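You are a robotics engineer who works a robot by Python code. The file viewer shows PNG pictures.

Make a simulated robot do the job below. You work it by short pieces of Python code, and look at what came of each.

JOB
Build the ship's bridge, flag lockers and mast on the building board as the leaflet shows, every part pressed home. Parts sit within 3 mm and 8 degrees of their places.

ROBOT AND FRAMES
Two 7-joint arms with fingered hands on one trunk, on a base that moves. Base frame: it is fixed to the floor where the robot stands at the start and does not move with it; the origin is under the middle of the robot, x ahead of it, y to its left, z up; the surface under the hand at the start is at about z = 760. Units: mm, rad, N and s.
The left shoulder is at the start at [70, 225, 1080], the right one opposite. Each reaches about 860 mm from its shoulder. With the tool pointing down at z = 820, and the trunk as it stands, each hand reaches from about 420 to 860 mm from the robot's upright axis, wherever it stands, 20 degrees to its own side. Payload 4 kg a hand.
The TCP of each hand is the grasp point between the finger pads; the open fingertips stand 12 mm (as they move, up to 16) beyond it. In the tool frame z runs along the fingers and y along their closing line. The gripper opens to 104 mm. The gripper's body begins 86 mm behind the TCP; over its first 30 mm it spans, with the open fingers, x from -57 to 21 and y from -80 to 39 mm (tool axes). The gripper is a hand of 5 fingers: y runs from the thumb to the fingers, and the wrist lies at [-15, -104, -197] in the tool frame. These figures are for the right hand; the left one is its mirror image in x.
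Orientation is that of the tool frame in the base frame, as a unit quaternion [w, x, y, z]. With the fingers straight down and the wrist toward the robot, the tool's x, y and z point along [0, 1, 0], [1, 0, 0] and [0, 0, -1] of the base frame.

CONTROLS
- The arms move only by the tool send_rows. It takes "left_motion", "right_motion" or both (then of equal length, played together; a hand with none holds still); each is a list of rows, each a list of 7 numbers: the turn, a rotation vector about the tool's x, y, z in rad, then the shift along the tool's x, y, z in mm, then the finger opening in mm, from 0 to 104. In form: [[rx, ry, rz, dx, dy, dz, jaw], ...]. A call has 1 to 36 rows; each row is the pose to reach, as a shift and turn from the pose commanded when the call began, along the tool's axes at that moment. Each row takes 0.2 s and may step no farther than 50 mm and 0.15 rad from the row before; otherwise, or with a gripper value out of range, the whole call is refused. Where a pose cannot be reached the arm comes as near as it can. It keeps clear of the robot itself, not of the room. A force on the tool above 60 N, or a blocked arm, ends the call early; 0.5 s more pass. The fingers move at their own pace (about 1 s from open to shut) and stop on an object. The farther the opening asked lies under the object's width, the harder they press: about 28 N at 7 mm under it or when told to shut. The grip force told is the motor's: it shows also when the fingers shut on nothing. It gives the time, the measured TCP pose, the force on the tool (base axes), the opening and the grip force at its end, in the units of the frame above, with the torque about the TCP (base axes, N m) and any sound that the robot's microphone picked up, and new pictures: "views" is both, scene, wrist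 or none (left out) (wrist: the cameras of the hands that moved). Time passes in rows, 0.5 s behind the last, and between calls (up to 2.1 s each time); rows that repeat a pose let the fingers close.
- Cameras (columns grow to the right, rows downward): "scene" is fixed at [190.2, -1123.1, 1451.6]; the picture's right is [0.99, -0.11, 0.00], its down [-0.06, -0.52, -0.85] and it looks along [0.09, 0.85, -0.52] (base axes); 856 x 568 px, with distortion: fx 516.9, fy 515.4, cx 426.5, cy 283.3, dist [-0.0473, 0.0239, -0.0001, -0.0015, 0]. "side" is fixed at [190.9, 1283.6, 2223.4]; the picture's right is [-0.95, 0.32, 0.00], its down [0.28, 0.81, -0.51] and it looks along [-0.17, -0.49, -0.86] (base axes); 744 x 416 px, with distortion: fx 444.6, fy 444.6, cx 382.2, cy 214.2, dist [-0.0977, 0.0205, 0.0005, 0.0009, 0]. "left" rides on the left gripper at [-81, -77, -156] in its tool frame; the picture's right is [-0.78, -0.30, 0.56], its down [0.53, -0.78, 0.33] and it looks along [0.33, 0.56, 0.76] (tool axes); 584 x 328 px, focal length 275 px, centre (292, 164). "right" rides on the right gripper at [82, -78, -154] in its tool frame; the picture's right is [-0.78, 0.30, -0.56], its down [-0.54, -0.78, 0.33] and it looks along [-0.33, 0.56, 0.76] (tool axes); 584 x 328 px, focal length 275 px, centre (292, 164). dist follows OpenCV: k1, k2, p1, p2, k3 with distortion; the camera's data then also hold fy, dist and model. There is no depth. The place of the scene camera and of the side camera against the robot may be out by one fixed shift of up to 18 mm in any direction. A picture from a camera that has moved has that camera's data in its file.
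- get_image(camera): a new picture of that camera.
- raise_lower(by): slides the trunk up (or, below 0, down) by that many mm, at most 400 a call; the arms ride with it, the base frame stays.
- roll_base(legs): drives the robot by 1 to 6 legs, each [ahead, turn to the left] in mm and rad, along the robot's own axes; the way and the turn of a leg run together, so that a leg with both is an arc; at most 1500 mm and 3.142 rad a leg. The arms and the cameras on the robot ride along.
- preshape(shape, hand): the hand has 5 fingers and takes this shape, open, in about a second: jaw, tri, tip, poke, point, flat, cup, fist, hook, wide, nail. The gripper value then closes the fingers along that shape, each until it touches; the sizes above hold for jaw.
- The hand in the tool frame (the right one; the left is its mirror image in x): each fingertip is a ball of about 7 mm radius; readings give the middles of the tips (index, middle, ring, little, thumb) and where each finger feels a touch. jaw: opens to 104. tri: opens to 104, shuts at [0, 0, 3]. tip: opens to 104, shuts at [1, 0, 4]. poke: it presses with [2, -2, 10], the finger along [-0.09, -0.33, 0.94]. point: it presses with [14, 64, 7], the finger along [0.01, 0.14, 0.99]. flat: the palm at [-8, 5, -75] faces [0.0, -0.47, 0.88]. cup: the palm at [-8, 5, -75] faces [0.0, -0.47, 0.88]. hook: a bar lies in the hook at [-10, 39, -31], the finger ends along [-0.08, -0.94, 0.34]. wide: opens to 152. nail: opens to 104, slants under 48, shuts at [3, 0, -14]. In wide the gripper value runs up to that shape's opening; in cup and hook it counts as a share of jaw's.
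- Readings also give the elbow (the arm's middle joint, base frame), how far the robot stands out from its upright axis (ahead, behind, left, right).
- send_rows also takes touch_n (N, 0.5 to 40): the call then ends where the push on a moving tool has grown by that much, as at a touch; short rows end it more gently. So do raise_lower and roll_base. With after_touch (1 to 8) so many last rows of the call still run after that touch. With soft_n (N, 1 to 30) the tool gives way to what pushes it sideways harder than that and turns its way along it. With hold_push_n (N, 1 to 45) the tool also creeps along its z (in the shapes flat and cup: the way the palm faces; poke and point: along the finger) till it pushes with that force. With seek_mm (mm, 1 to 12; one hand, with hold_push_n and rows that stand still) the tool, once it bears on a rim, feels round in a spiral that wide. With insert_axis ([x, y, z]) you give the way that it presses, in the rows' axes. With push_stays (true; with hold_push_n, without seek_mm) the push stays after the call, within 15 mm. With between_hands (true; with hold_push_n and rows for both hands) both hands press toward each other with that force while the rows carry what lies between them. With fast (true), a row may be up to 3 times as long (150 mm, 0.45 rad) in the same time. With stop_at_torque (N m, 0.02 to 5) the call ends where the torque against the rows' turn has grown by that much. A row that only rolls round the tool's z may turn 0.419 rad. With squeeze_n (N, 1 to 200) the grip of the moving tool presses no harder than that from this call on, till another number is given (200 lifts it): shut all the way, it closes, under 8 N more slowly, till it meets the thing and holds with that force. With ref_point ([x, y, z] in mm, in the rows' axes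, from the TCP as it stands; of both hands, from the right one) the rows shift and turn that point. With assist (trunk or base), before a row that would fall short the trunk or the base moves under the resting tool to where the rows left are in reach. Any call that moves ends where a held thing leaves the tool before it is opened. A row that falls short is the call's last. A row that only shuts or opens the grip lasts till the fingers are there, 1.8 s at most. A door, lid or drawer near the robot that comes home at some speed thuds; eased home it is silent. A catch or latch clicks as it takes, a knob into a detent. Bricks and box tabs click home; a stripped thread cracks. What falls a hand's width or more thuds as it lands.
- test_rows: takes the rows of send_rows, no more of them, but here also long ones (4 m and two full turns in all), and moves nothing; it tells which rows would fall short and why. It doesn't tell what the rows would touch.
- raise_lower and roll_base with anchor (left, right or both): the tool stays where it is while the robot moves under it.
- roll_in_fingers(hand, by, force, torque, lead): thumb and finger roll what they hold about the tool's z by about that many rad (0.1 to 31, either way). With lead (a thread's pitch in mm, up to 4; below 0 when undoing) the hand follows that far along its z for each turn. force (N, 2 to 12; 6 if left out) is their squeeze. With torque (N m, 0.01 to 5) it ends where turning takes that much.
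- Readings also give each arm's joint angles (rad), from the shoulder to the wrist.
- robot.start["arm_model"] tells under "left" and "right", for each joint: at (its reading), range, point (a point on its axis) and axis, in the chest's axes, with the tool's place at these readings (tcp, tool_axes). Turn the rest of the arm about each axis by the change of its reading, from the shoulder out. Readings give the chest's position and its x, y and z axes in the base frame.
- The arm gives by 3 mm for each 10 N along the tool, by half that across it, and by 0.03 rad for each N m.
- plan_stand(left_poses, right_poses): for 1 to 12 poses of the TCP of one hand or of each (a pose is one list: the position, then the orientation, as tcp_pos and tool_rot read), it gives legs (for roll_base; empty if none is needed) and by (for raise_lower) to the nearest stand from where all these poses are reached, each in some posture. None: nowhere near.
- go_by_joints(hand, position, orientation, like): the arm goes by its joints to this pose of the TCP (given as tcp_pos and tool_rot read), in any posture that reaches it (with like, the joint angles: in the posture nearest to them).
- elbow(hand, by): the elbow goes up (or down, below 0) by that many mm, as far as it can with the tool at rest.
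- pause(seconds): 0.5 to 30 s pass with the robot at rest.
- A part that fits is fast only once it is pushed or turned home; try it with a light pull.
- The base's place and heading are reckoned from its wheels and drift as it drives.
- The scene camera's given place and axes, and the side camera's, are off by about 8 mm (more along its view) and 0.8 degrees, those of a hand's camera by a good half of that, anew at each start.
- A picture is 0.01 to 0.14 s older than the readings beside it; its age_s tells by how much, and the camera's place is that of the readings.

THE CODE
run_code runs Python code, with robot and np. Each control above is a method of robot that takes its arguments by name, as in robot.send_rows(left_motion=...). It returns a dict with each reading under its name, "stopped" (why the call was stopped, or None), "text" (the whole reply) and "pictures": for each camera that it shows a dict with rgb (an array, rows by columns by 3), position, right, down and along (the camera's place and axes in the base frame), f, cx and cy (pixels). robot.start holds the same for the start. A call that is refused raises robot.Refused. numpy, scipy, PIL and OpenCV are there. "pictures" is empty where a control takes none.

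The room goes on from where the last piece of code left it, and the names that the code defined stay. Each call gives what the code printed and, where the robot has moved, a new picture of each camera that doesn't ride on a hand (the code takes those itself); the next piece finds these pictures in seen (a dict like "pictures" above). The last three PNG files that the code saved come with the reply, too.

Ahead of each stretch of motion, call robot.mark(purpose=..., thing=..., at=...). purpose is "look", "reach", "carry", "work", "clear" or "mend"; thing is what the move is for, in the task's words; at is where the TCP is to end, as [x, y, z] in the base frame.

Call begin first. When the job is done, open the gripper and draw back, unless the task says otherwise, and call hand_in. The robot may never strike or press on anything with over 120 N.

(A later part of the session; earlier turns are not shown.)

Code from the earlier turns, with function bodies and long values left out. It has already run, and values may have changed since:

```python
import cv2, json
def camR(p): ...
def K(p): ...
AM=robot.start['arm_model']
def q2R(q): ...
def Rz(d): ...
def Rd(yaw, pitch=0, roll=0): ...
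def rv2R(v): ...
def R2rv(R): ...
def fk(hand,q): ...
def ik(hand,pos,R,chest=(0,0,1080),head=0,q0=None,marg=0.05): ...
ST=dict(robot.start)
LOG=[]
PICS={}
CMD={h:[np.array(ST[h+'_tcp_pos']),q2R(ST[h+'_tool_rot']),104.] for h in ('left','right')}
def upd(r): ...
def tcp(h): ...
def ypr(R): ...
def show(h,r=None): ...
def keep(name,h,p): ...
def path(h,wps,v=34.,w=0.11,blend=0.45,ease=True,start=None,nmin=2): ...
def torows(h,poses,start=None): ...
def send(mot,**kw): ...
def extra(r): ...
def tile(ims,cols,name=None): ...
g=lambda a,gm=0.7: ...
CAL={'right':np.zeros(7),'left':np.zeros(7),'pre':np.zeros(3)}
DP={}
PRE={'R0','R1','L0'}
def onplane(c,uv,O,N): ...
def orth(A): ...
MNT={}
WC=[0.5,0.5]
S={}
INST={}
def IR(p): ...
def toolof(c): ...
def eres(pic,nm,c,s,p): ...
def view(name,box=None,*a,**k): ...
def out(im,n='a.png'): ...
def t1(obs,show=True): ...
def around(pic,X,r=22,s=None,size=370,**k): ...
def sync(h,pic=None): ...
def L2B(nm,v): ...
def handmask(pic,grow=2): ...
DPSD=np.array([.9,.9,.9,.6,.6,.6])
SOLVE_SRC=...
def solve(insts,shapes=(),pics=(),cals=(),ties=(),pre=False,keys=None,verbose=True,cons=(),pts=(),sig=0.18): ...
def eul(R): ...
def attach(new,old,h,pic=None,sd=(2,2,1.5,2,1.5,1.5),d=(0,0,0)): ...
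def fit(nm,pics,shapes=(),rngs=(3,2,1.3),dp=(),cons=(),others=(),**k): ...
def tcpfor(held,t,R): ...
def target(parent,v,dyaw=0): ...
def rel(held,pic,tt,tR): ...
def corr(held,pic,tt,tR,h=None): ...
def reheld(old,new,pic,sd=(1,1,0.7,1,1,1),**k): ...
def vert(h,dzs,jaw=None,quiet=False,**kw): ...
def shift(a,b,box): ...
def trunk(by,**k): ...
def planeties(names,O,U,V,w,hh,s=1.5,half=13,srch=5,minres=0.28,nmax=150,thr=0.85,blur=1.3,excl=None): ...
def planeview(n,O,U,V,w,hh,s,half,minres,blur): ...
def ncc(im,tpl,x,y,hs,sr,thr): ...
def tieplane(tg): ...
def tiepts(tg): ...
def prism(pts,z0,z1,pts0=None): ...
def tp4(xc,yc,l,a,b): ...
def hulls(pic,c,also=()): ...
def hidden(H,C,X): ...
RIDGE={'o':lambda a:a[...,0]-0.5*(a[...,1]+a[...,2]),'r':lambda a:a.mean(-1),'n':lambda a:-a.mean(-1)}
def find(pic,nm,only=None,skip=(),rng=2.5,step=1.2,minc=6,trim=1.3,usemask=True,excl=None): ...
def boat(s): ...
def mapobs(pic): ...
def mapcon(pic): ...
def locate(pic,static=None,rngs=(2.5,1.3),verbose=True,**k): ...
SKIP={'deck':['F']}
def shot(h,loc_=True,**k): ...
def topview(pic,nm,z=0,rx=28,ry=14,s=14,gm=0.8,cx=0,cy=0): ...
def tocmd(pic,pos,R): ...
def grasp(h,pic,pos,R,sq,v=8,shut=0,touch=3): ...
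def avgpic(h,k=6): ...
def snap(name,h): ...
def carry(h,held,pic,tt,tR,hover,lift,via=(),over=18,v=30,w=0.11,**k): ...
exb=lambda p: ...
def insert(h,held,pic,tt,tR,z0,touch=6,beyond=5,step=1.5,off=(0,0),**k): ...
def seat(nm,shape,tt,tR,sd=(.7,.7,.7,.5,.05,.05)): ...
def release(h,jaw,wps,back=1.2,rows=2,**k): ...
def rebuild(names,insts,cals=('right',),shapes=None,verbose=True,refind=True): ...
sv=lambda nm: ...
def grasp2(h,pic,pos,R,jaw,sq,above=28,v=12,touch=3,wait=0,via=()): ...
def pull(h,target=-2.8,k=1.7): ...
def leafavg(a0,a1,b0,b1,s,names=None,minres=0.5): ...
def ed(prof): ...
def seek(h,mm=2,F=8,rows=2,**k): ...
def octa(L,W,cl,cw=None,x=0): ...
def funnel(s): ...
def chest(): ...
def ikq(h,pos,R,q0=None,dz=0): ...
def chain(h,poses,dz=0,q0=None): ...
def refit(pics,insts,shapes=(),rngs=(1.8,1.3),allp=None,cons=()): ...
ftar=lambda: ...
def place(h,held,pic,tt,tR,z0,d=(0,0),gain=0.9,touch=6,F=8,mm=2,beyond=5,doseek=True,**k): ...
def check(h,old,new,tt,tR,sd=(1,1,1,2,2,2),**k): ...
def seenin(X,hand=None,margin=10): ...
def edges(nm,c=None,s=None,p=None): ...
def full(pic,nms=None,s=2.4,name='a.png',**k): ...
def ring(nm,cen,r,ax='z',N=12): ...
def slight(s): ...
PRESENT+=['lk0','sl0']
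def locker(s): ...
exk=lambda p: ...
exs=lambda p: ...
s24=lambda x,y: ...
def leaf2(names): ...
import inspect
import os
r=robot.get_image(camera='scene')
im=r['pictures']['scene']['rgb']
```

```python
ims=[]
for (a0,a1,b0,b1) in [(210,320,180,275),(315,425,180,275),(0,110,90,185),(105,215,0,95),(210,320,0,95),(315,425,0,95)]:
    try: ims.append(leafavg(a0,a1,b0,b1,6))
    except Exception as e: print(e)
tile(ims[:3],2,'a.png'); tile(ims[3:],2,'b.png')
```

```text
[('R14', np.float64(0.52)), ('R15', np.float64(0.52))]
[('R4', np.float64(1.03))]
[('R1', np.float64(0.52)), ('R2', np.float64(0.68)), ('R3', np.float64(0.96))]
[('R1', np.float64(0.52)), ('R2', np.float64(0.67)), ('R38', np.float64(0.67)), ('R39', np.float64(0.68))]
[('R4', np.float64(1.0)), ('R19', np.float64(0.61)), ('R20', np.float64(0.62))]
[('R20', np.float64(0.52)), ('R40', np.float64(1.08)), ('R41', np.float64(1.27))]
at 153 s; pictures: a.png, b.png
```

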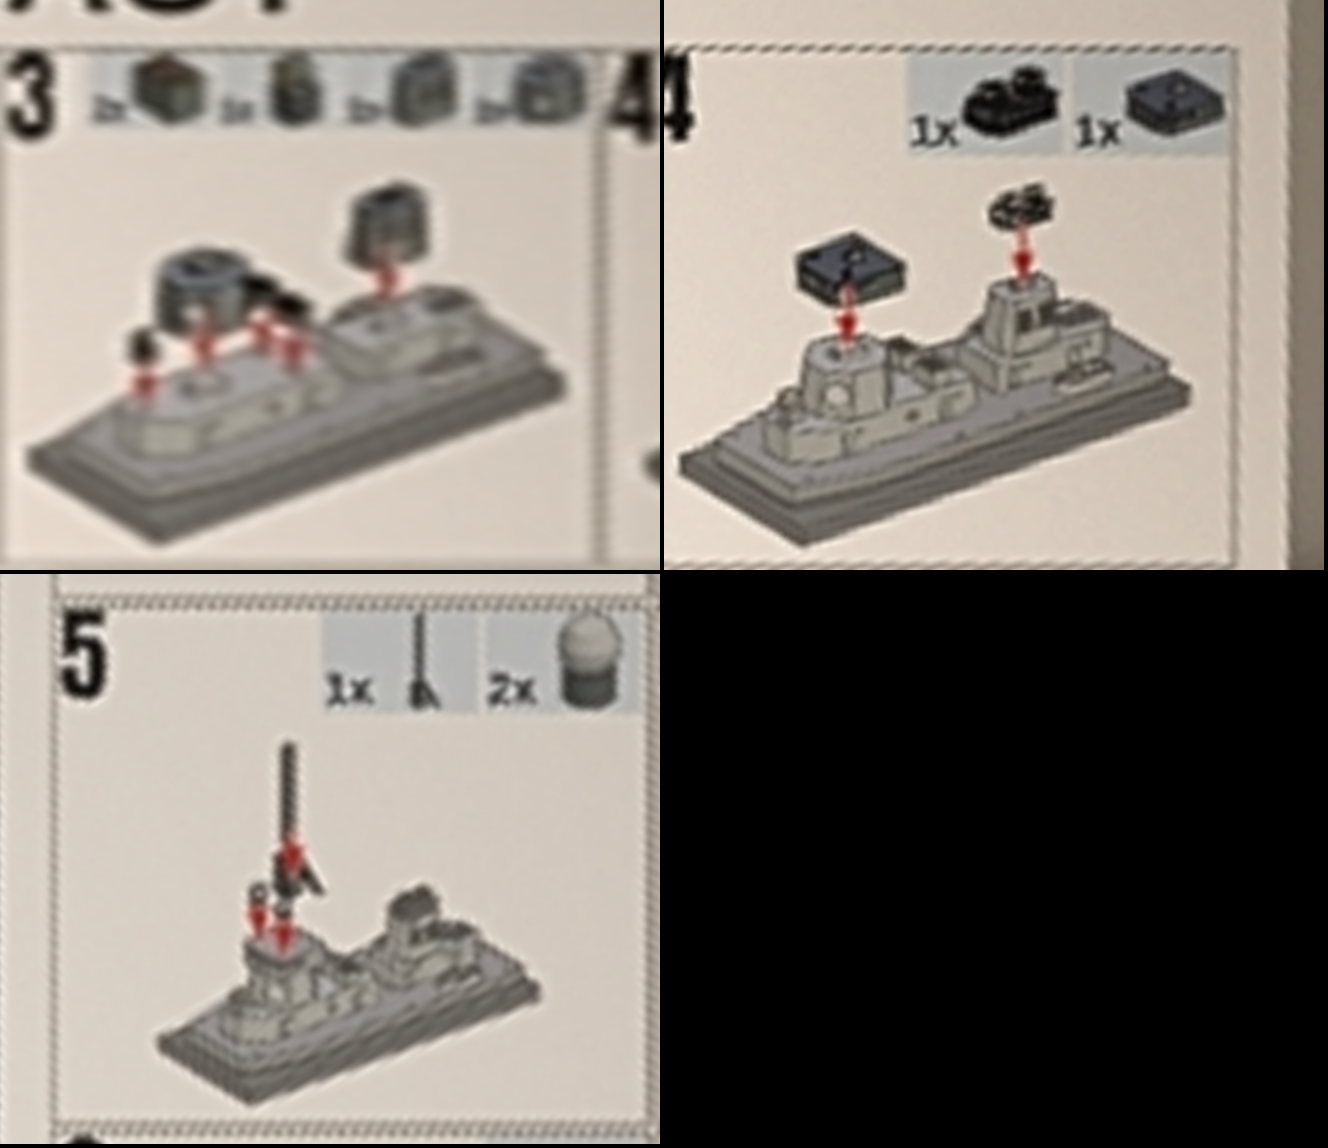

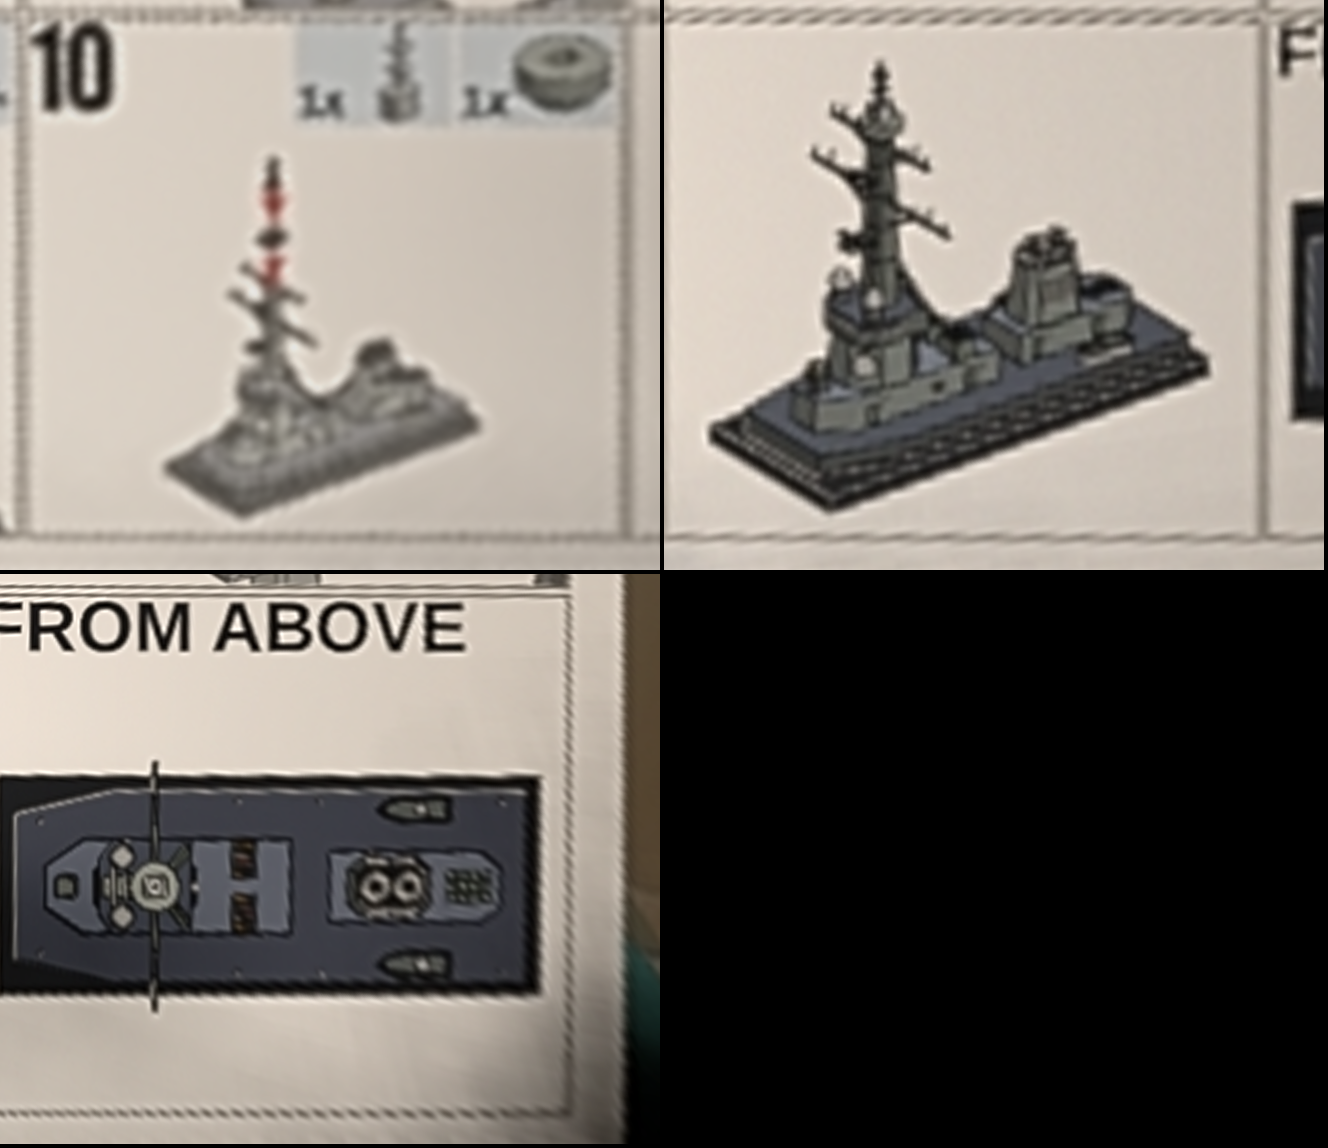

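```python
sc=robot.get_image(camera='scene')['pictures']['scene']; sd_=robot.get_image(camera='side')['pictures']['side']
def bpc(c,uv,z): return onplane(c,np.array(uv,float).reshape(-1,2),np.array([0,0,z]),np.array([0,0,1.]))[0]
print('leg',bpc(sc,np.array([[903,672],[922,676]])/1.8,0))
print('drawers',bpc(sc,np.array([[668,603],[835,612],[862,626]])/1.8,0))
print('table edge',bpc(sc,np.array([[946,770],[930,570]])/1.8,759))
out(cv2.resize(g(sc['rgb'][250:568,400:700],0.5),None,fx=3,fy=3,interpolation=cv2.INTER_CUBIC),'a.png')
out(cv2.resize(g(sd_['rgb'],0.6),None,fx=2,fy=2,interpolation=cv2.INTER_CUBIC),'b.png')
def chain2(h,poses,d=(0,0,0),q0=None,head=0):
    q=np.array(ST[h+'_joint angles']) if q0 is None else q0; prev=None; lo,hi=np.array(AM[h]['range']).T; C=chest()+np.array(d)
    for pos,R in poses:
        if prev is not None:
            for s in np.linspace(0,1,7)[1:-1]: q=ik(h,prev[0]+(np.array(pos)-prev[0])*s,prev[1]@rv2R(R2rv(prev[1].T@R)*s),C,head,q0=q)[0]
        q,e=ik(h,pos,R,C,head,q0=q); prev=(np.array(pos,float),R)
        print('  ',np.round(pos),ypr(R).round(),'err %.0f margin %.2f'%(e,np.minimum(q-lo,hi-q).min()),np.round(q,2).tolist(),'elbow',np.round(Rz(head)@fk(h,q)[2][3]+C))
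    return q
print(AM['left']['range'])
for d,pi,ro in [((90,0,-40),0,15),((110,0,-40),0,12),((130,0,-40),0,8),((150,0,-40),0,0),((110,0,0),0,15)]:
    for sg in (1,-1):
        print(d,pi,sg*ro); chain2('left',[tcp('left'),([860,305,860],Rd(-95,pi,sg*ro)),([895,305,773],Rd(-95,pi,sg*ro)),([592,-99,832],Rd(-101,pi,sg*ro))],d)
```

```text
leg [[684.8 477.2  -0. ]
 [725.2 458.8   0. ]]
drawers [[147.5 802.2   0. ]
 [566.7 717.8   0. ]
 [623.6 654.8   0. ]]
table edge [[ 434.6 -504.1  759. ]
 [ 506.5 -171.7  759. ]]
[[-1.15192, 2.96706], [-0.40143, 2.56563], [-2.56563, 2.56563], [0.03491, 2.51327], [-2.86234, 2.86234], [-2.00713, 2.00713], [-3.00197, 3.00197]]
(90, 0, -40) 0 15
   [ 659.  320. 1130.] [-0. -0.  0.] err 0 margin 0.19 [1.58, 1.24, -0.78, 2.11, 1.49, -1.82, 0.78] elbow [ 418.  534. 1131.]
   [860 305 860] [-95.  -0.  15.] err 0 margin 0.64 [1.18, 0.81, -1.03, 1.09, 1.85, -1.37, -1.59] elbow [ 525.  452. 1034.]
   [895 305 773] [-95.  -0.  15.] err 0 margin 0.65 [1.14, 0.6, -1.03, 0.68, 1.81, -1.33, -1.86] elbow [ 560.  397. 1007.]
   [592 -99 832] [-101.   -0.   15.] err 0 margin 0.44 [0.98, 0.31, -1.3, 2.07, 0.98, -1.2, -0.24] elbow [568. 309. 942.]
(90, 0, -40) 0 -15
   [ 659.  320. 1130.] [-0. -0.  0.] err 0 margin 0.19 [1.58, 1.24, -0.78, 2.11, 1.49, -1.82, 0.78] elbow [ 418.  534. 1131.]
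   [860 305 860] [-95.  -0. -15.] err 15 margin 0.09 [1.45, 0.33, -1.25, 0.13, 1.84, -1.83, -1.72] elbow [ 616.  315. 1083.]
   [895 305 773] [-95.  -0. -15.] err 47 margin 0.09 [1.33, 0.31, -1.26, 0.13, 1.85, -1.61, -1.8] elbow [ 611.  309. 1046.]
   [592 -99 832] [-101.   -0.  -15.] err 0 margin 0.66 [1.19, 0.26, -1.42, 1.69, 1.68, -1.15, -0.37] elbow [601. 292. 998.]
(110, 0, -40) 0 12
   [ 659.  320. 1130.] [-0. -0.  0.] err 0 margin 0.18 [1.58, 1.29, -0.76, 2.17, 1.54, -1.83, 0.8] elbow [ 425.  538. 1131.]
   [860 305 860] [-95.   0.  12.] err 0 margin 0.61 [1.18, 0.85, -1.05, 1.15, 1.87, -1.39, -1.54] elbow [ 537.  461. 1036.]
   [895 305 773] [-95.   0.  12.] err 0 margin 0.66 [1.12, 0.65, -1.07, 0.78, 1.84, -1.34, -1.78] elbow [ 570.  412. 1007.]
   [592 -99 832] [-101.    0.   12.] err 0 margin 0.42 [1.0, 0.31, -1.33, 2.09, 1.01, -1.2, -0.18] elbow [591. 308. 947.]
(110, 0, -40) 0 -12
   [ 659.  320. 1130.] [-0. -0.  0.] err 0 margin 0.18 [1.58, 1.29, -0.76, 2.17, 1.54, -1.83, 0.8] elbow [ 425.  538. 1131.]
   [860 305 860] [-95.  -0. -12.] err 0 margin 0.23 [1.42, 0.48, -1.36, 0.41, 2.01, -1.78, -1.62] elbow [ 618.  360. 1074.]
   [895 305 773] [-95.  -0. -12.] err 28 margin 0.09 [1.33, 0.33, -1.36, 0.13, 1.97, -1.63, -1.83] elbow [ 630.  313. 1043.]
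   [592 -99 832] [-101.   -0.  -12.] err 0 margin 0.69 [1.2, 0.29, -1.45, 1.8, 1.6, -1.09, -0.29] elbow [ 620.  299. 1001.]
(130, 0, -40) 0 8
   [ 659.  320. 1130.] [-0. -0.  0.] err 0 margin 0.17 [1.58, 1.33, -0.72, 2.22, 1.59, -1.84, 0.83] elbow [ 431.  543. 1131.]
   [860 305 860] [-95.  -0.   8.] err 0 margin 0.58 [1.18, 0.87, -1.07, 1.19, 1.89, -1.43, -1.48] elbow [ 552.  466. 1038.]
   [895 305 773] [-95.  -0.   8.] err 0 margin 0.64 [1.13, 0.69, -1.12, 0.84, 1.87, -1.37, -1.71] elbow [ 584.  421. 1010.]
   [592 -99 832] [-101.   -0.    8.] err 0 margin 0.41 [1.03, 0.31, -1.37, 2.11, 1.06, -1.19, -0.12] elbow [616. 307. 954.]
(130, 0, -40) 0 -8
   [ 659.  320. 1130.] [-0. -0.  0.] err 0 margin 0.17 [1.58, 1.33, -0.72, 2.22, 1.59, -1.84, 0.83] elbow [ 431.  543. 1131.]
   [860 305 860] [-95.   0.  -8.] err 0 margin 0.35 [1.35, 0.69, -1.28, 0.82, 2.0, -1.66, -1.48] elbow [ 601.  420. 1062.]
   [895 305 773] [-95.   0.  -8.] err 6 margin 0.09 [1.32, 0.34, -1.33, 0.13, 1.96, -1.66, -1.87] elbow [ 648.  317. 1040.]
   [592 -99 832] [-101.   -0.   -8.] err 0 margin 0.59 [1.17, 0.3, -1.45, 1.92, 1.47, -1.08, -0.19] elbow [636. 304. 994.]
(150, 0, -40) 0 0
   [ 659.  320. 1130.] [-0. -0.  0.] err 0 margin 0.16 [1.57, 1.37, -0.68, 2.26, 1.64, -1.85, 0.85] elbow [ 438.  546. 1131.]
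   [860 305 860] [-95.  -0.   0.] err 0 margin 0.48 [1.22, 0.85, -1.14, 1.15, 1.94, -1.52, -1.42] elbow [ 579.  462. 1045.]
   [895 305 773] [-95.  -0.   0.] err 0 margin 0.55 [1.19, 0.67, -1.24, 0.79, 1.95, -1.45, -1.66] elbow [ 613.  415. 1021.]
   [592 -99 832] [-101.   -0.    0.] err 0 margin 0.44 [1.1, 0.3, -1.42, 2.08, 1.22, -1.13, -0.07] elbow [646. 305. 973.]
(150, 0, -40) 0 0
   [ 659.  320. 1130.] [-0. -0.  0.] err 0 margin 0.16 [1.57, 1.37, -0.68, 2.26, 1.64, -1.85, 0.85] elbow [ 438.  546. 1131.]
   [860 305 860] [-95.  -0.   0.] err 0 margin 0.48 [1.22, 0.85, -1.14, 1.15, 1.94, -1.52, -1.42] elbow [ 579.  462. 1045.]
   [895 305 773] [-95.  -0.   0.] err 0 margin 0.55 [1.19, 0.67, -1.24, 0.79, 1.95, -1.45, -1.66] elbow [ 613.  415. 1021.]
   [592 -99 832] [-101.   -0.    0.] err 0 margin 0.44 [1.1, 0.3, -1.42, 2.08, 1.22, -1.13, -0.07] elbow [646. 305. 973.]
(110, 0, 0) 0 15
   [ 659.  320. 1130.] [-0. -0.  0.] err 0 margin 0.26 [1.31, 1.34, -0.6, 2.25, 1.48, -1.75, 0.81] elbow [ 408.  544. 1149.]
   [860 305 860] [-95.  -0.  15.] err 0 margin 0.66 [1.02, 0.83, -0.9, 1.17, 1.77, -1.34, -1.59] elbow [ 526.  457. 1042.]
   [895 305 773] [-95.  -0.  15.] err 0 margin 0.72 [1.02, 0.62, -0.94, 0.76, 1.76, -1.29, -1.86] elbow [ 562.  404. 1019.]
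   [592 -99 832] [-101.   -0.   15.] err 0 margin 0.43 [0.79, 0.3, -1.27, 2.08, 0.83, -1.22, -0.31] elbow [552. 306. 935.]
(110, 0, 0) 0 -15
   [ 659.  320. 1130.] [-0. -0.  0.] err 0 margin 0.26 [1.31, 1.34, -0.6, 2.25, 1.48, -1.75, 0.81] elbow [ 408.  544. 1149.]
   [860 305 860] [-95.  -0. -15.] err 6 margin 0.09 [1.37, 0.33, -1.09, 0.13, 1.69, -1.82, -1.76] elbow [ 632.  316. 1101.]
   [895 305 773] [-95.  -0. -15.] err 41 margin 0.09 [1.25, 0.31, -1.1, 0.13, 1.7, -1.59, -1.83] elbow [ 626.  310. 1065.]
   [592 -99 832] [-101.   -0.  -15.] err 0 margin 0.66 [1.06, 0.26, -1.4, 1.72, 1.55, -1.14, -0.37] elbow [ 603.  292. 1000.]
at 153 s; pictures: a.png, b.png
```

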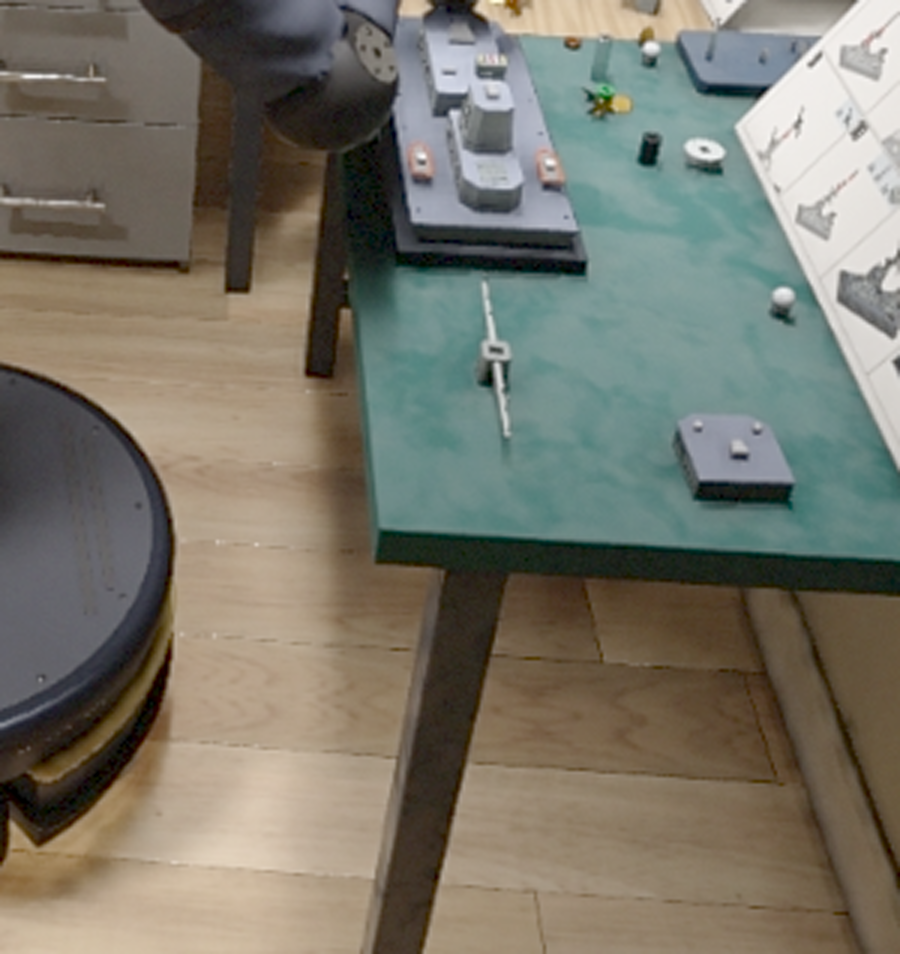

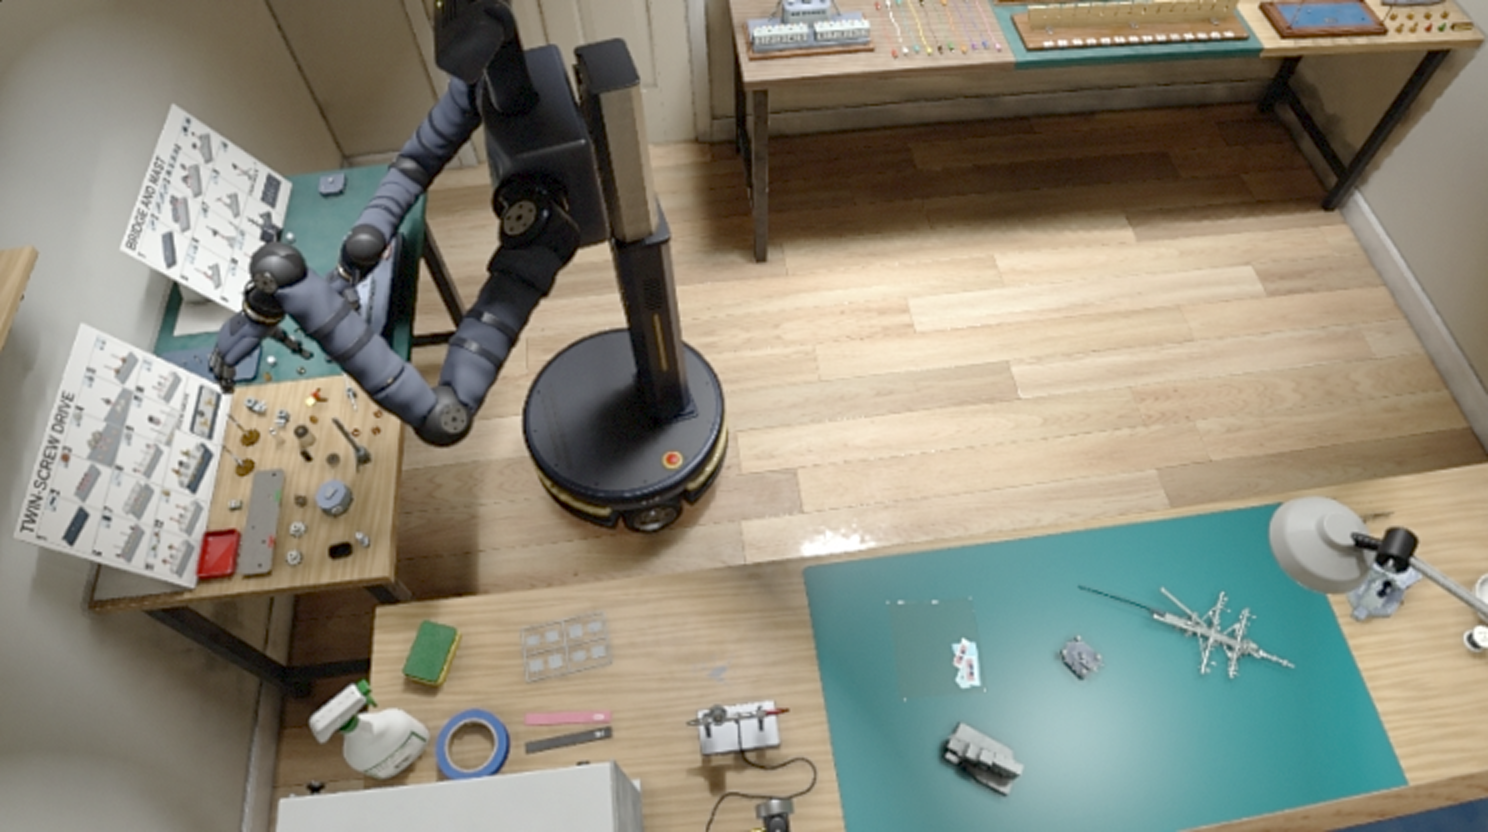

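```python
print([k for k in LOG[-1]])
for L in LOG[::6]:
    if 'right_elbow' in L and 'right_tcp_pos' in L:
        p=np.array(L['right_tcp_pos']); R=q2R(L['right_tool_rot']); q=np.array(L['right_joint angles']); C=np.array(L['chest position'])
        q2,e=ik('right',p,R,C,0,q0=AM['right']['at'])
        print(np.round(p),ypr(R).round(),'chest',C[2].round(),'elbow',np.round(L['right_elbow']),'mine',np.round(fk('right',q2)[2][3]+C),np.round(q,2).tolist())
for d in [(0,0,0),(0,0,80),(0,0,150),(125,0,80)]:
    print(d); chain2('left',[tcp('left'),([750,305,860],Rd(-95,0,8)),([592,-99,832],Rd(-101,0,8))],d)
```

```text
['stopped', 'text', 'time', 'left_tcp_pos', 'left_tool_rot', 'left_contact_force', 'left_mean force', 'left_moment', 'left_finger_gap', 'left_grip_force', 'left_shape', 'left_fingertips', 'left_joint angles', 'left_elbow', 'right_tcp_pos', 'right_tool_rot', 'right_contact_force', 'right_mean force', 'right_moment', 'right_finger_gap', 'right_grip_force', 'right_shape', 'right_fingertips', 'right_touch', 'right_joint angles', 'right_elbow', "right joints allow a turn about the tool's z of", 'trunk travel left (down, up)', 'robot x, y, heading', 'stands out', 'chest position', 'chest axes']
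[ 560. -299. 1030.] [-4. 26. 15.] chest 1078.0 elbow [ 170. -536. 1014.] mine [ 169. -534. 1015.] [0.83, 1.23, -0.45, 2.14, 0.96, -1.09, 0.89]
[ 651. -354.  805.] [79.  0. -0.] chest 1079.0 elbow [ 339. -502.  950.] mine [ 339. -527. 1122.] [0.72, 1.02, -0.56, 1.47, 1.73, -1.49, -1.16]
[615. -50. 811.] [-9.  0. -1.] chest 1080.0 elbow [ 451. -318.  875.] mine [ 512. -353. 1051.] [0.83, 0.34, -1.05, 2.08, 0.29, -1.96, 1.26]
[ 702. -206.  773.] [-24.  -0.   0.] chest 1152.0 elbow [ 384. -403.  938.] mine [ 449. -434. 1061.] [0.65, 0.61, -0.91, 1.78, 0.26, -1.51, 1.24]
[ 691. -143.  860.] [-6. -0. -0.] chest 1155.0 elbow [ 424. -392.  966.] mine [ 462. -428. 1086.] [0.8, 0.57, -0.91, 1.93, 0.43, -1.61, 1.03]
[ 729. -134.  797.] [-6.  0.  0.] chest 1154.0 elbow [ 423. -371.  948.] mine [ 473. -402. 1061.] [0.76, 0.5, -0.96, 1.7, 0.35, -1.41, 1.01]
[ 632. -212.  806.] [-11.   1.   1.] chest 1153.0 elbow [ 344. -459.  963.] mine [ 393. -486. 1063.] [0.56, 0.83, -0.89, 2.11, 0.36, -1.46, 1.18]
[ 588. -205.  818.] [-11.   1.   0.] chest 1155.0 elbow [ 329. -465.  960.] mine [ 389. -490. 1071.] [0.5, 0.86, -0.89, 2.27, 0.31, -1.57, 1.23]
[ 590. -188.  853.] [-12.   1. -11.] chest 1155.0 elbow [ 378. -411.  942.] mine [ 456. -443. 1116.] [0.63, 0.65, -0.93, 2.25, 0.22, -1.94, 1.1]
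[ 622. -106.  838.] [75.  2.  0.] chest 1154.0 elbow [ 387. -425.  964.] mine [ 473. -405. 1243.] [0.71, 0.69, -0.81, 1.84, 1.31, -1.23, -0.51]
[ 676. -304.  774.] [-0.  0.  0.] chest 1155.0 elbow [ 308. -484.  969.] mine [ 347. -513. 1065.] [0.41, 0.92, -0.64, 1.85, 0.57, -1.09, 0.7]
(0, 0, 0)
   [ 659.  320. 1130.] [-0. -0.  0.] err 0 margin 0.25 [1.35, 1.05, -0.7, 1.91, 1.23, -1.76, 0.65] elbow [ 383.  506. 1132.]
   [750 305 860] [-95.  -0.   8.] err 0 margin 0.56 [1.11, 0.76, -0.98, 1.03, 1.8, -1.45, -1.57] elbow [ 438.  441. 1054.]
   [592 -99 832] [-101.   -0.    8.] err 0 margin 0.67 [1.04, 0.27, -1.3, 1.64, 1.28, -1.08, -0.58] elbow [491. 295. 997.]
(0, 0, 80)
   [ 659.  320. 1130.] [-0. -0.  0.] err 0 margin 0.36 [1.01, 1.07, -0.55, 2.02, 1.09, -1.65, 0.65] elbow [ 359.  510. 1161.]
   [750 305 860] [-95.  -0.   8.] err 0 margin 0.59 [0.95, 0.65, -0.83, 0.88, 1.66, -1.42, -1.71] elbow [ 438.  414. 1090.]
   [592 -99 832] [-101.   -0.    8.] err 0 margin 0.62 [0.82, 0.22, -1.21, 1.51, 1.14, -1.07, -0.76] elbow [ 452.  279. 1018.]
(0, 0, 150)
   [ 659.  320. 1130.] [-0. -0.  0.] err 0 margin 0.45 [0.74, 1.06, -0.47, 2.06, 0.96, -1.52, 0.65] elbow [ 335.  510. 1194.]
   [750 305 860] [-95.  -0.   8.] err 0 margin 0.60 [0.9, 0.52, -0.74, 0.64, 1.56, -1.38, -1.9] elbow [ 448.  379. 1136.]
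   [592 -99 832] [-101.   -0.    8.] err 0 margin 0.56 [0.67, 0.15, -1.13, 1.34, 1.07, -1.01, -0.94] elbow [ 420.  258. 1053.]
(125, 0, 80)
   [ 659.  320. 1130.] [-0. -0.  0.] err 0 margin 0.09 [0.44, 1.34, 0.06, 2.42, 1.31, -1.64, 0.81] elbow [ 384.  547. 1177.]
   [750 305 860] [-95.  -0.   8.] err 0 margin 0.61 [0.45, 0.89, -0.47, 1.55, 1.59, -1.4, -1.47] elbow [ 443.  477. 1051.]
   [592 -99 832] [-101.   -0.    8.] err 0 margin 0.60 [0.49, 0.25, -1.13, 1.91, 0.78, -1.24, -0.56] elbow [495. 289. 954.]
at 153 s; pictures: none, as the robot has not moved
```

```python
EPOCH=[None]
def epof(n): return 'pre' if n in PRE else PICS[n].get('ep')
def cam(name,cal=None,dp=None):
    cal=cal or CAL; p=PICS[name]; h=p['hand']
    key=tuple(WC)
    if p.get('_k')!=key:
        p['_k']=key
        p['_A']=orth(WC[1]*camR(p)+(1-WC[1])*MNT[h][1]@p['tR'].T); p['_p']=WC[0]*np.array(p['position'],float)+(1-WC[0])*(p['tp']+p['tR']@MNT[h][0])
    A=p['_A']; pos=p['_p']
    c=cal[h]; d=(dp if dp is not None else DP).get(name,np.zeros(6))
    pos=pos+A.T@c[3:6]+d[3:6]; A=rv2R((c[:3]+d[:3])/1000)@A
    e=epof(name)
    if e:
        Rp=Rz(np.degrees(cal[e][2]/1000)); pos=Rp@pos+np.r_[cal[e][:2],0]; A=A@Rp.T
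    return dict(position=pos,right=A[0],down=A[1],along=A[2],f=275.2+c[6],cx=291.5,cy=163.5,rgb=p['rgb'],hand=h)
SOLVE_SRC=SOLVE_SRC.replace("cal['pre'].tobytes() if n in PRE else 0","cal[epof(n)].tobytes() if epof(n) else 0").replace("if n=='pre' else","if n not in ('left','right') else")
exec(SOLVE_SRC)
def snap(name,h):
    p=keep(name,h,avgpic(h)); p['ep']=EPOCH[0]
    if h in CMD: p['cmd']=list(CMD[h]); handmask(name); p['present']=list(PRESENT); p['skip']={k:list(v) for k,v in SKIP.items()}
    return p
print(DPSD)
chain2('left',[tcp('left'),([860,305,900],Rd(-95,0,8)),([895,305,773],Rd(-95,0,8))],(135,0,0))
chain2('left',[tcp('left'),([725,305,910],Rd(-95,0,8))])
seat('sl','sl',*target('fdh',[S['kCx'],0,S['sH']])); INST['sl']['mark']=False
PRESENT[:]=[p for p in PRESENT if p not in('sl0','sH')]; SKIP['fdh'].append('C'); print(PRESENT)
robot.mark(purpose='reach',thing='second flag locker',at=[725,305,910])
r=upd(robot.preshape(shape='tri',hand='left')); show('left'); print(ST['left_fingertips'])
h='right'; p,R,_=CMD[h]; p=p-[0,0,1.0]
psR=[(p,R,26)]*2+path(h,[(p+[0,0,65],R,26),([600,-380,930],Rd(-10),26)],start=[p,R,26],v=32)
CMD['left'][2]=104
psL=path('left',[([700,315,1040],Rd(-65,0,5),60),([725,305,910],Rd(-95,0,8),34)],v=30,w=0.11)
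print(len(psR),len(psL))
t=robot.test_rows(left_motion=torows('left',psL)); print(t['text'][:400])
robot.mark(purpose='clear',thing='searchlight',at=[600,-380,930])
r=send({'right':psR,'left':psL}); show('right'); show('left'); extra(r); print(ST['left_elbow'])
n=shot('left'); print(n); out(view(n,None,2.4),'a.png')
```

```text
[0.9 0.9 0.9 0.6 0.6 0.6]
   [ 659.  320. 1130.] [-0. -0.  0.] err 0 margin 0.20 [1.27, 1.4, -0.52, 2.32, 1.55, -1.74, 0.84] elbow [ 412.  549. 1153.]
   [860 305 900] [-95.  -0.   8.] err 0 margin 0.53 [1.11, 0.86, -0.95, 1.22, 1.82, -1.47, -1.45] elbow [ 553.  465. 1064.]
   [895 305 773] [-95.  -0.   8.] err 0 margin 0.66 [1.05, 0.65, -1.06, 0.78, 1.83, -1.34, -1.78] elbow [ 587.  411. 1029.]
   [ 659.  320. 1130.] [-0. -0.  0.] err 0 margin 0.25 [1.35, 1.05, -0.7, 1.91, 1.23, -1.76, 0.65] elbow [ 383.  506. 1132.]
   [725 305 910] [-95.  -0.   8.] err 0 margin 0.54 [1.15, 0.87, -0.99, 1.22, 1.85, -1.47, -1.45] elbow [ 418.  468. 1073.]
['deck', 'fdh', 'boatP', 'boatS', 'adh', 'fun', 'lkS', 'sl']
left t 153.8 pos [ 659.2  320.3 1130.1] ypr [-0.2 -0.   0. ] F [0.0, -0.9, -0.4] M [0.0, 0.0, 0.01] gap 101.8 grip 0.0 stopped None
   q [1.14, 0.833, -0.33, 1.913, 1.014, -2.009, 0.524] chest [139.1, 0.6, 1155.7]
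[[-8.4, 58.2, 3.1], [9.7, 58.7, 4.3], [25.2, -6.9, -52.6], [35.9, -9.5, -57.1], [1.3, -58.8, 1.5]]
18 17
every row is in reach
left fingertips at the last pose, as now bent (base frame): [[711.0, 249.0, 908.0], [729.0, 246.0, 910.0], [742.0, 311.0, 969.0], [753.0, 312.0, 974.0], [730.0, 364.0, 911.0]]
right t 157.9 pos [ 602.3 -378.5  931. ] ypr [-10.2  -0.1  -0.1] F [-0.6, -0.2, -0.1] M [-0.03, 0.01, 0.0] gap 25.2 grip 0.0 stopped None
   q [0.396, 1.457, -0.435, 2.204, 0.956, -1.194, 0.942] chest [139.2, 0.3, 1156.0]
left t 157.9 pos [725.2 306.5 912.8] ypr [-95.1  -0.    8.1] F [0.1, 0.5, 0.9] M [0.0, 0.0, 0.01] gap 32.2 grip 0.0 stopped None
   q [0.942, 0.731, -0.529, 1.229, 1.552, -1.693, -1.415] chest [139.2, 0.3, 1156.0]
  >> left joints allow a turn about the tool's z of: [1.745, -2.793]
  >> right joints allow a turn about the tool's z of: [0.873, -3.665]
[423.4, 435.3, 1021.1]
d L4 [1.0, -0.38, 0.88, 0.59, -0.0, -0.33] sd [0.64, 0.52, 0.4, 0.29, 0.24, 0.35]
rms {'L4:deck': 0.0, 'L4:fdh': 0.09}
map 64 0.03
true-cmd [0.93, 1.19, 2.32] [0.02, -0.05, 0.1]
L4
at 158 s; pictures: scene, side, a.png
```

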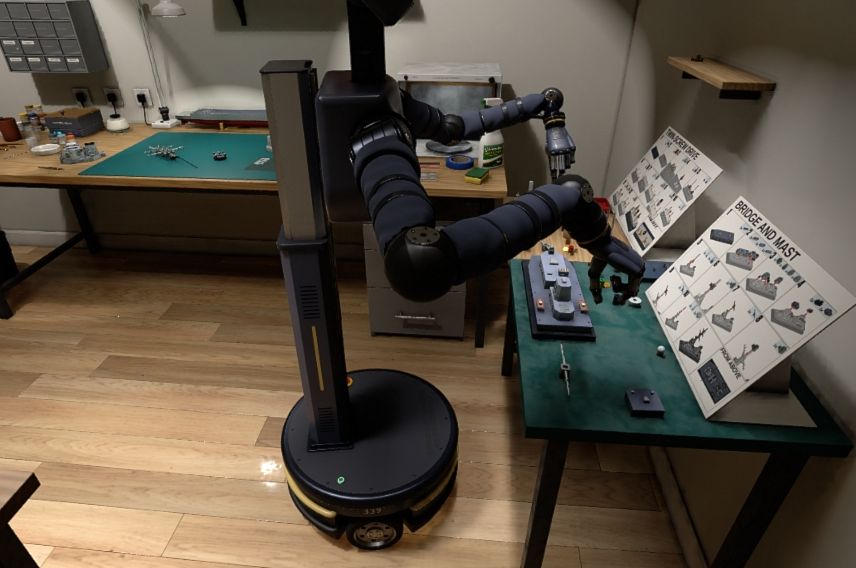

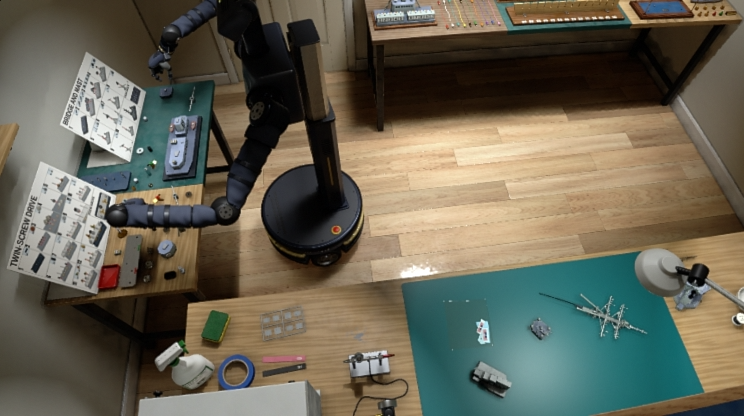

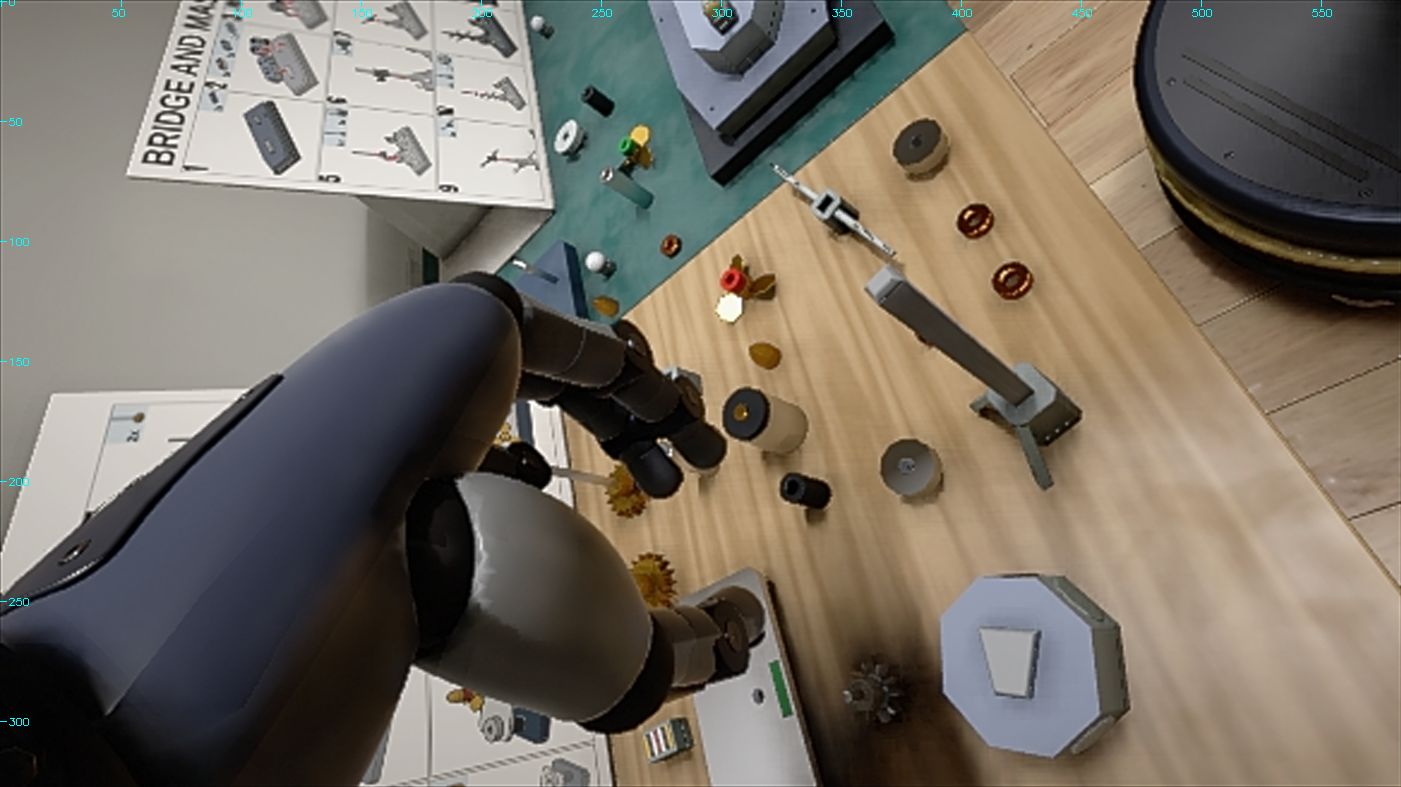

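```python
nR=shot('right',verbose=False); print(nR)
def roll(d,ep):
    b0=np.array(ST['robot x, y, heading']); r=upd(robot.roll_base(legs=[[d,0]])); b1=np.array(ST['robot x, y, heading']); print(b0,b1,r['stopped'])
    dR=Rz(np.degrees(b1[2]-b0[2]))
    for h in CMD: CMD[h][0]=dR@(CMD[h][0]-np.r_[b0[:2],0])+np.r_[b1[:2],0]; CMD[h][1]=dR@CMD[h][1]
    CAL[ep]=CAL[EPOCH[0]].copy() if EPOCH[0] else np.zeros(3); EPOCH[0]=ep; return r
robot.mark(purpose='reach',thing='second flag locker',at=[860,305,910])
r=roll(135,'e1'); show('left'); show('right'); print(CMD['left'][0],CMD['right'][0])
nl=shot('left',loc_=False); nr=shot('right',loc_=False)
for n in (nl,nr): print(n,len(mapobs(n)))
solve([],pics=[nl,nr],cals=['e1'],keys=[],cons=[mapcon(nl),mapcon(nr)])
for n in (nl,nr): locate(n)
out(view(nl,None,2.4),'a.png'); out(view(nr,None,2.4),'b.png')
```

```text
R49
[138.6  -2.1  -0. ] [273.7  -3.   -0. ] None
left t 159.8 pos [858.7 306.5 912.6] ypr [-94.9  -0.1   8.1] F [0.2, -0.3, 0.2] M [0.01, 0.0, -0.02] gap 32.2 grip 0.1 stopped None
   q [0.944, 0.731, -0.529, 1.227, 1.552, -1.693, -1.417] chest [273.1, -0.8, 1155.6]
right t 159.8 pos [ 736.6 -378.8  931.4] ypr [-10.1   0.   -0.2] F [0.1, -0.2, 0.1] M [0.01, 0.0, 0.01] gap 25.2 grip 0.1 stopped None
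   q [0.396, 1.457, -0.435, 2.204, 0.956, -1.196, 0.942] chest [273.1, -0.8, 1155.6]
[859.8 304.7 910. ] [ 735.5 -380.4  930. ]
L5 16
R50 78
d L5 [0.52, 0.68, 0.51, 0.57, -0.46, 0.18] sd [0.66, 0.75, 0.69, 0.49, 0.47, 0.33]
d R50 [0.36, 0.33, 0.24, -0.53, 0.45, -0.36] sd [0.81, 0.6, 0.65, 0.49, 0.47, 0.16]
c e1 [0.95, -0.23, 0.32] sd [0.51, 0.82, 0.89]
rms {}
d L5 [0.55, 0.65, 0.54, 0.58, -0.49, 0.19] sd [0.62, 0.72, 0.64, 0.36, 0.32, 0.33]
rms {}
map 18 0.05
true-cmd [0.61, 1.25, 2.55] [0.09, -0.09, 0.15]
d R50 [0.66, 0.53, 0.37, -0.51, 0.44, -0.24] sd [0.73, 0.55, 0.36, 0.19, 0.2, 0.13]
rms {'R50:deck': 0.2}
map 79 0.03
true-cmd [1.25, 2.07, 0.84] [-0.15, -0.06, -0.17]
at 160 s; pictures: scene, side, a.png, b.png
```

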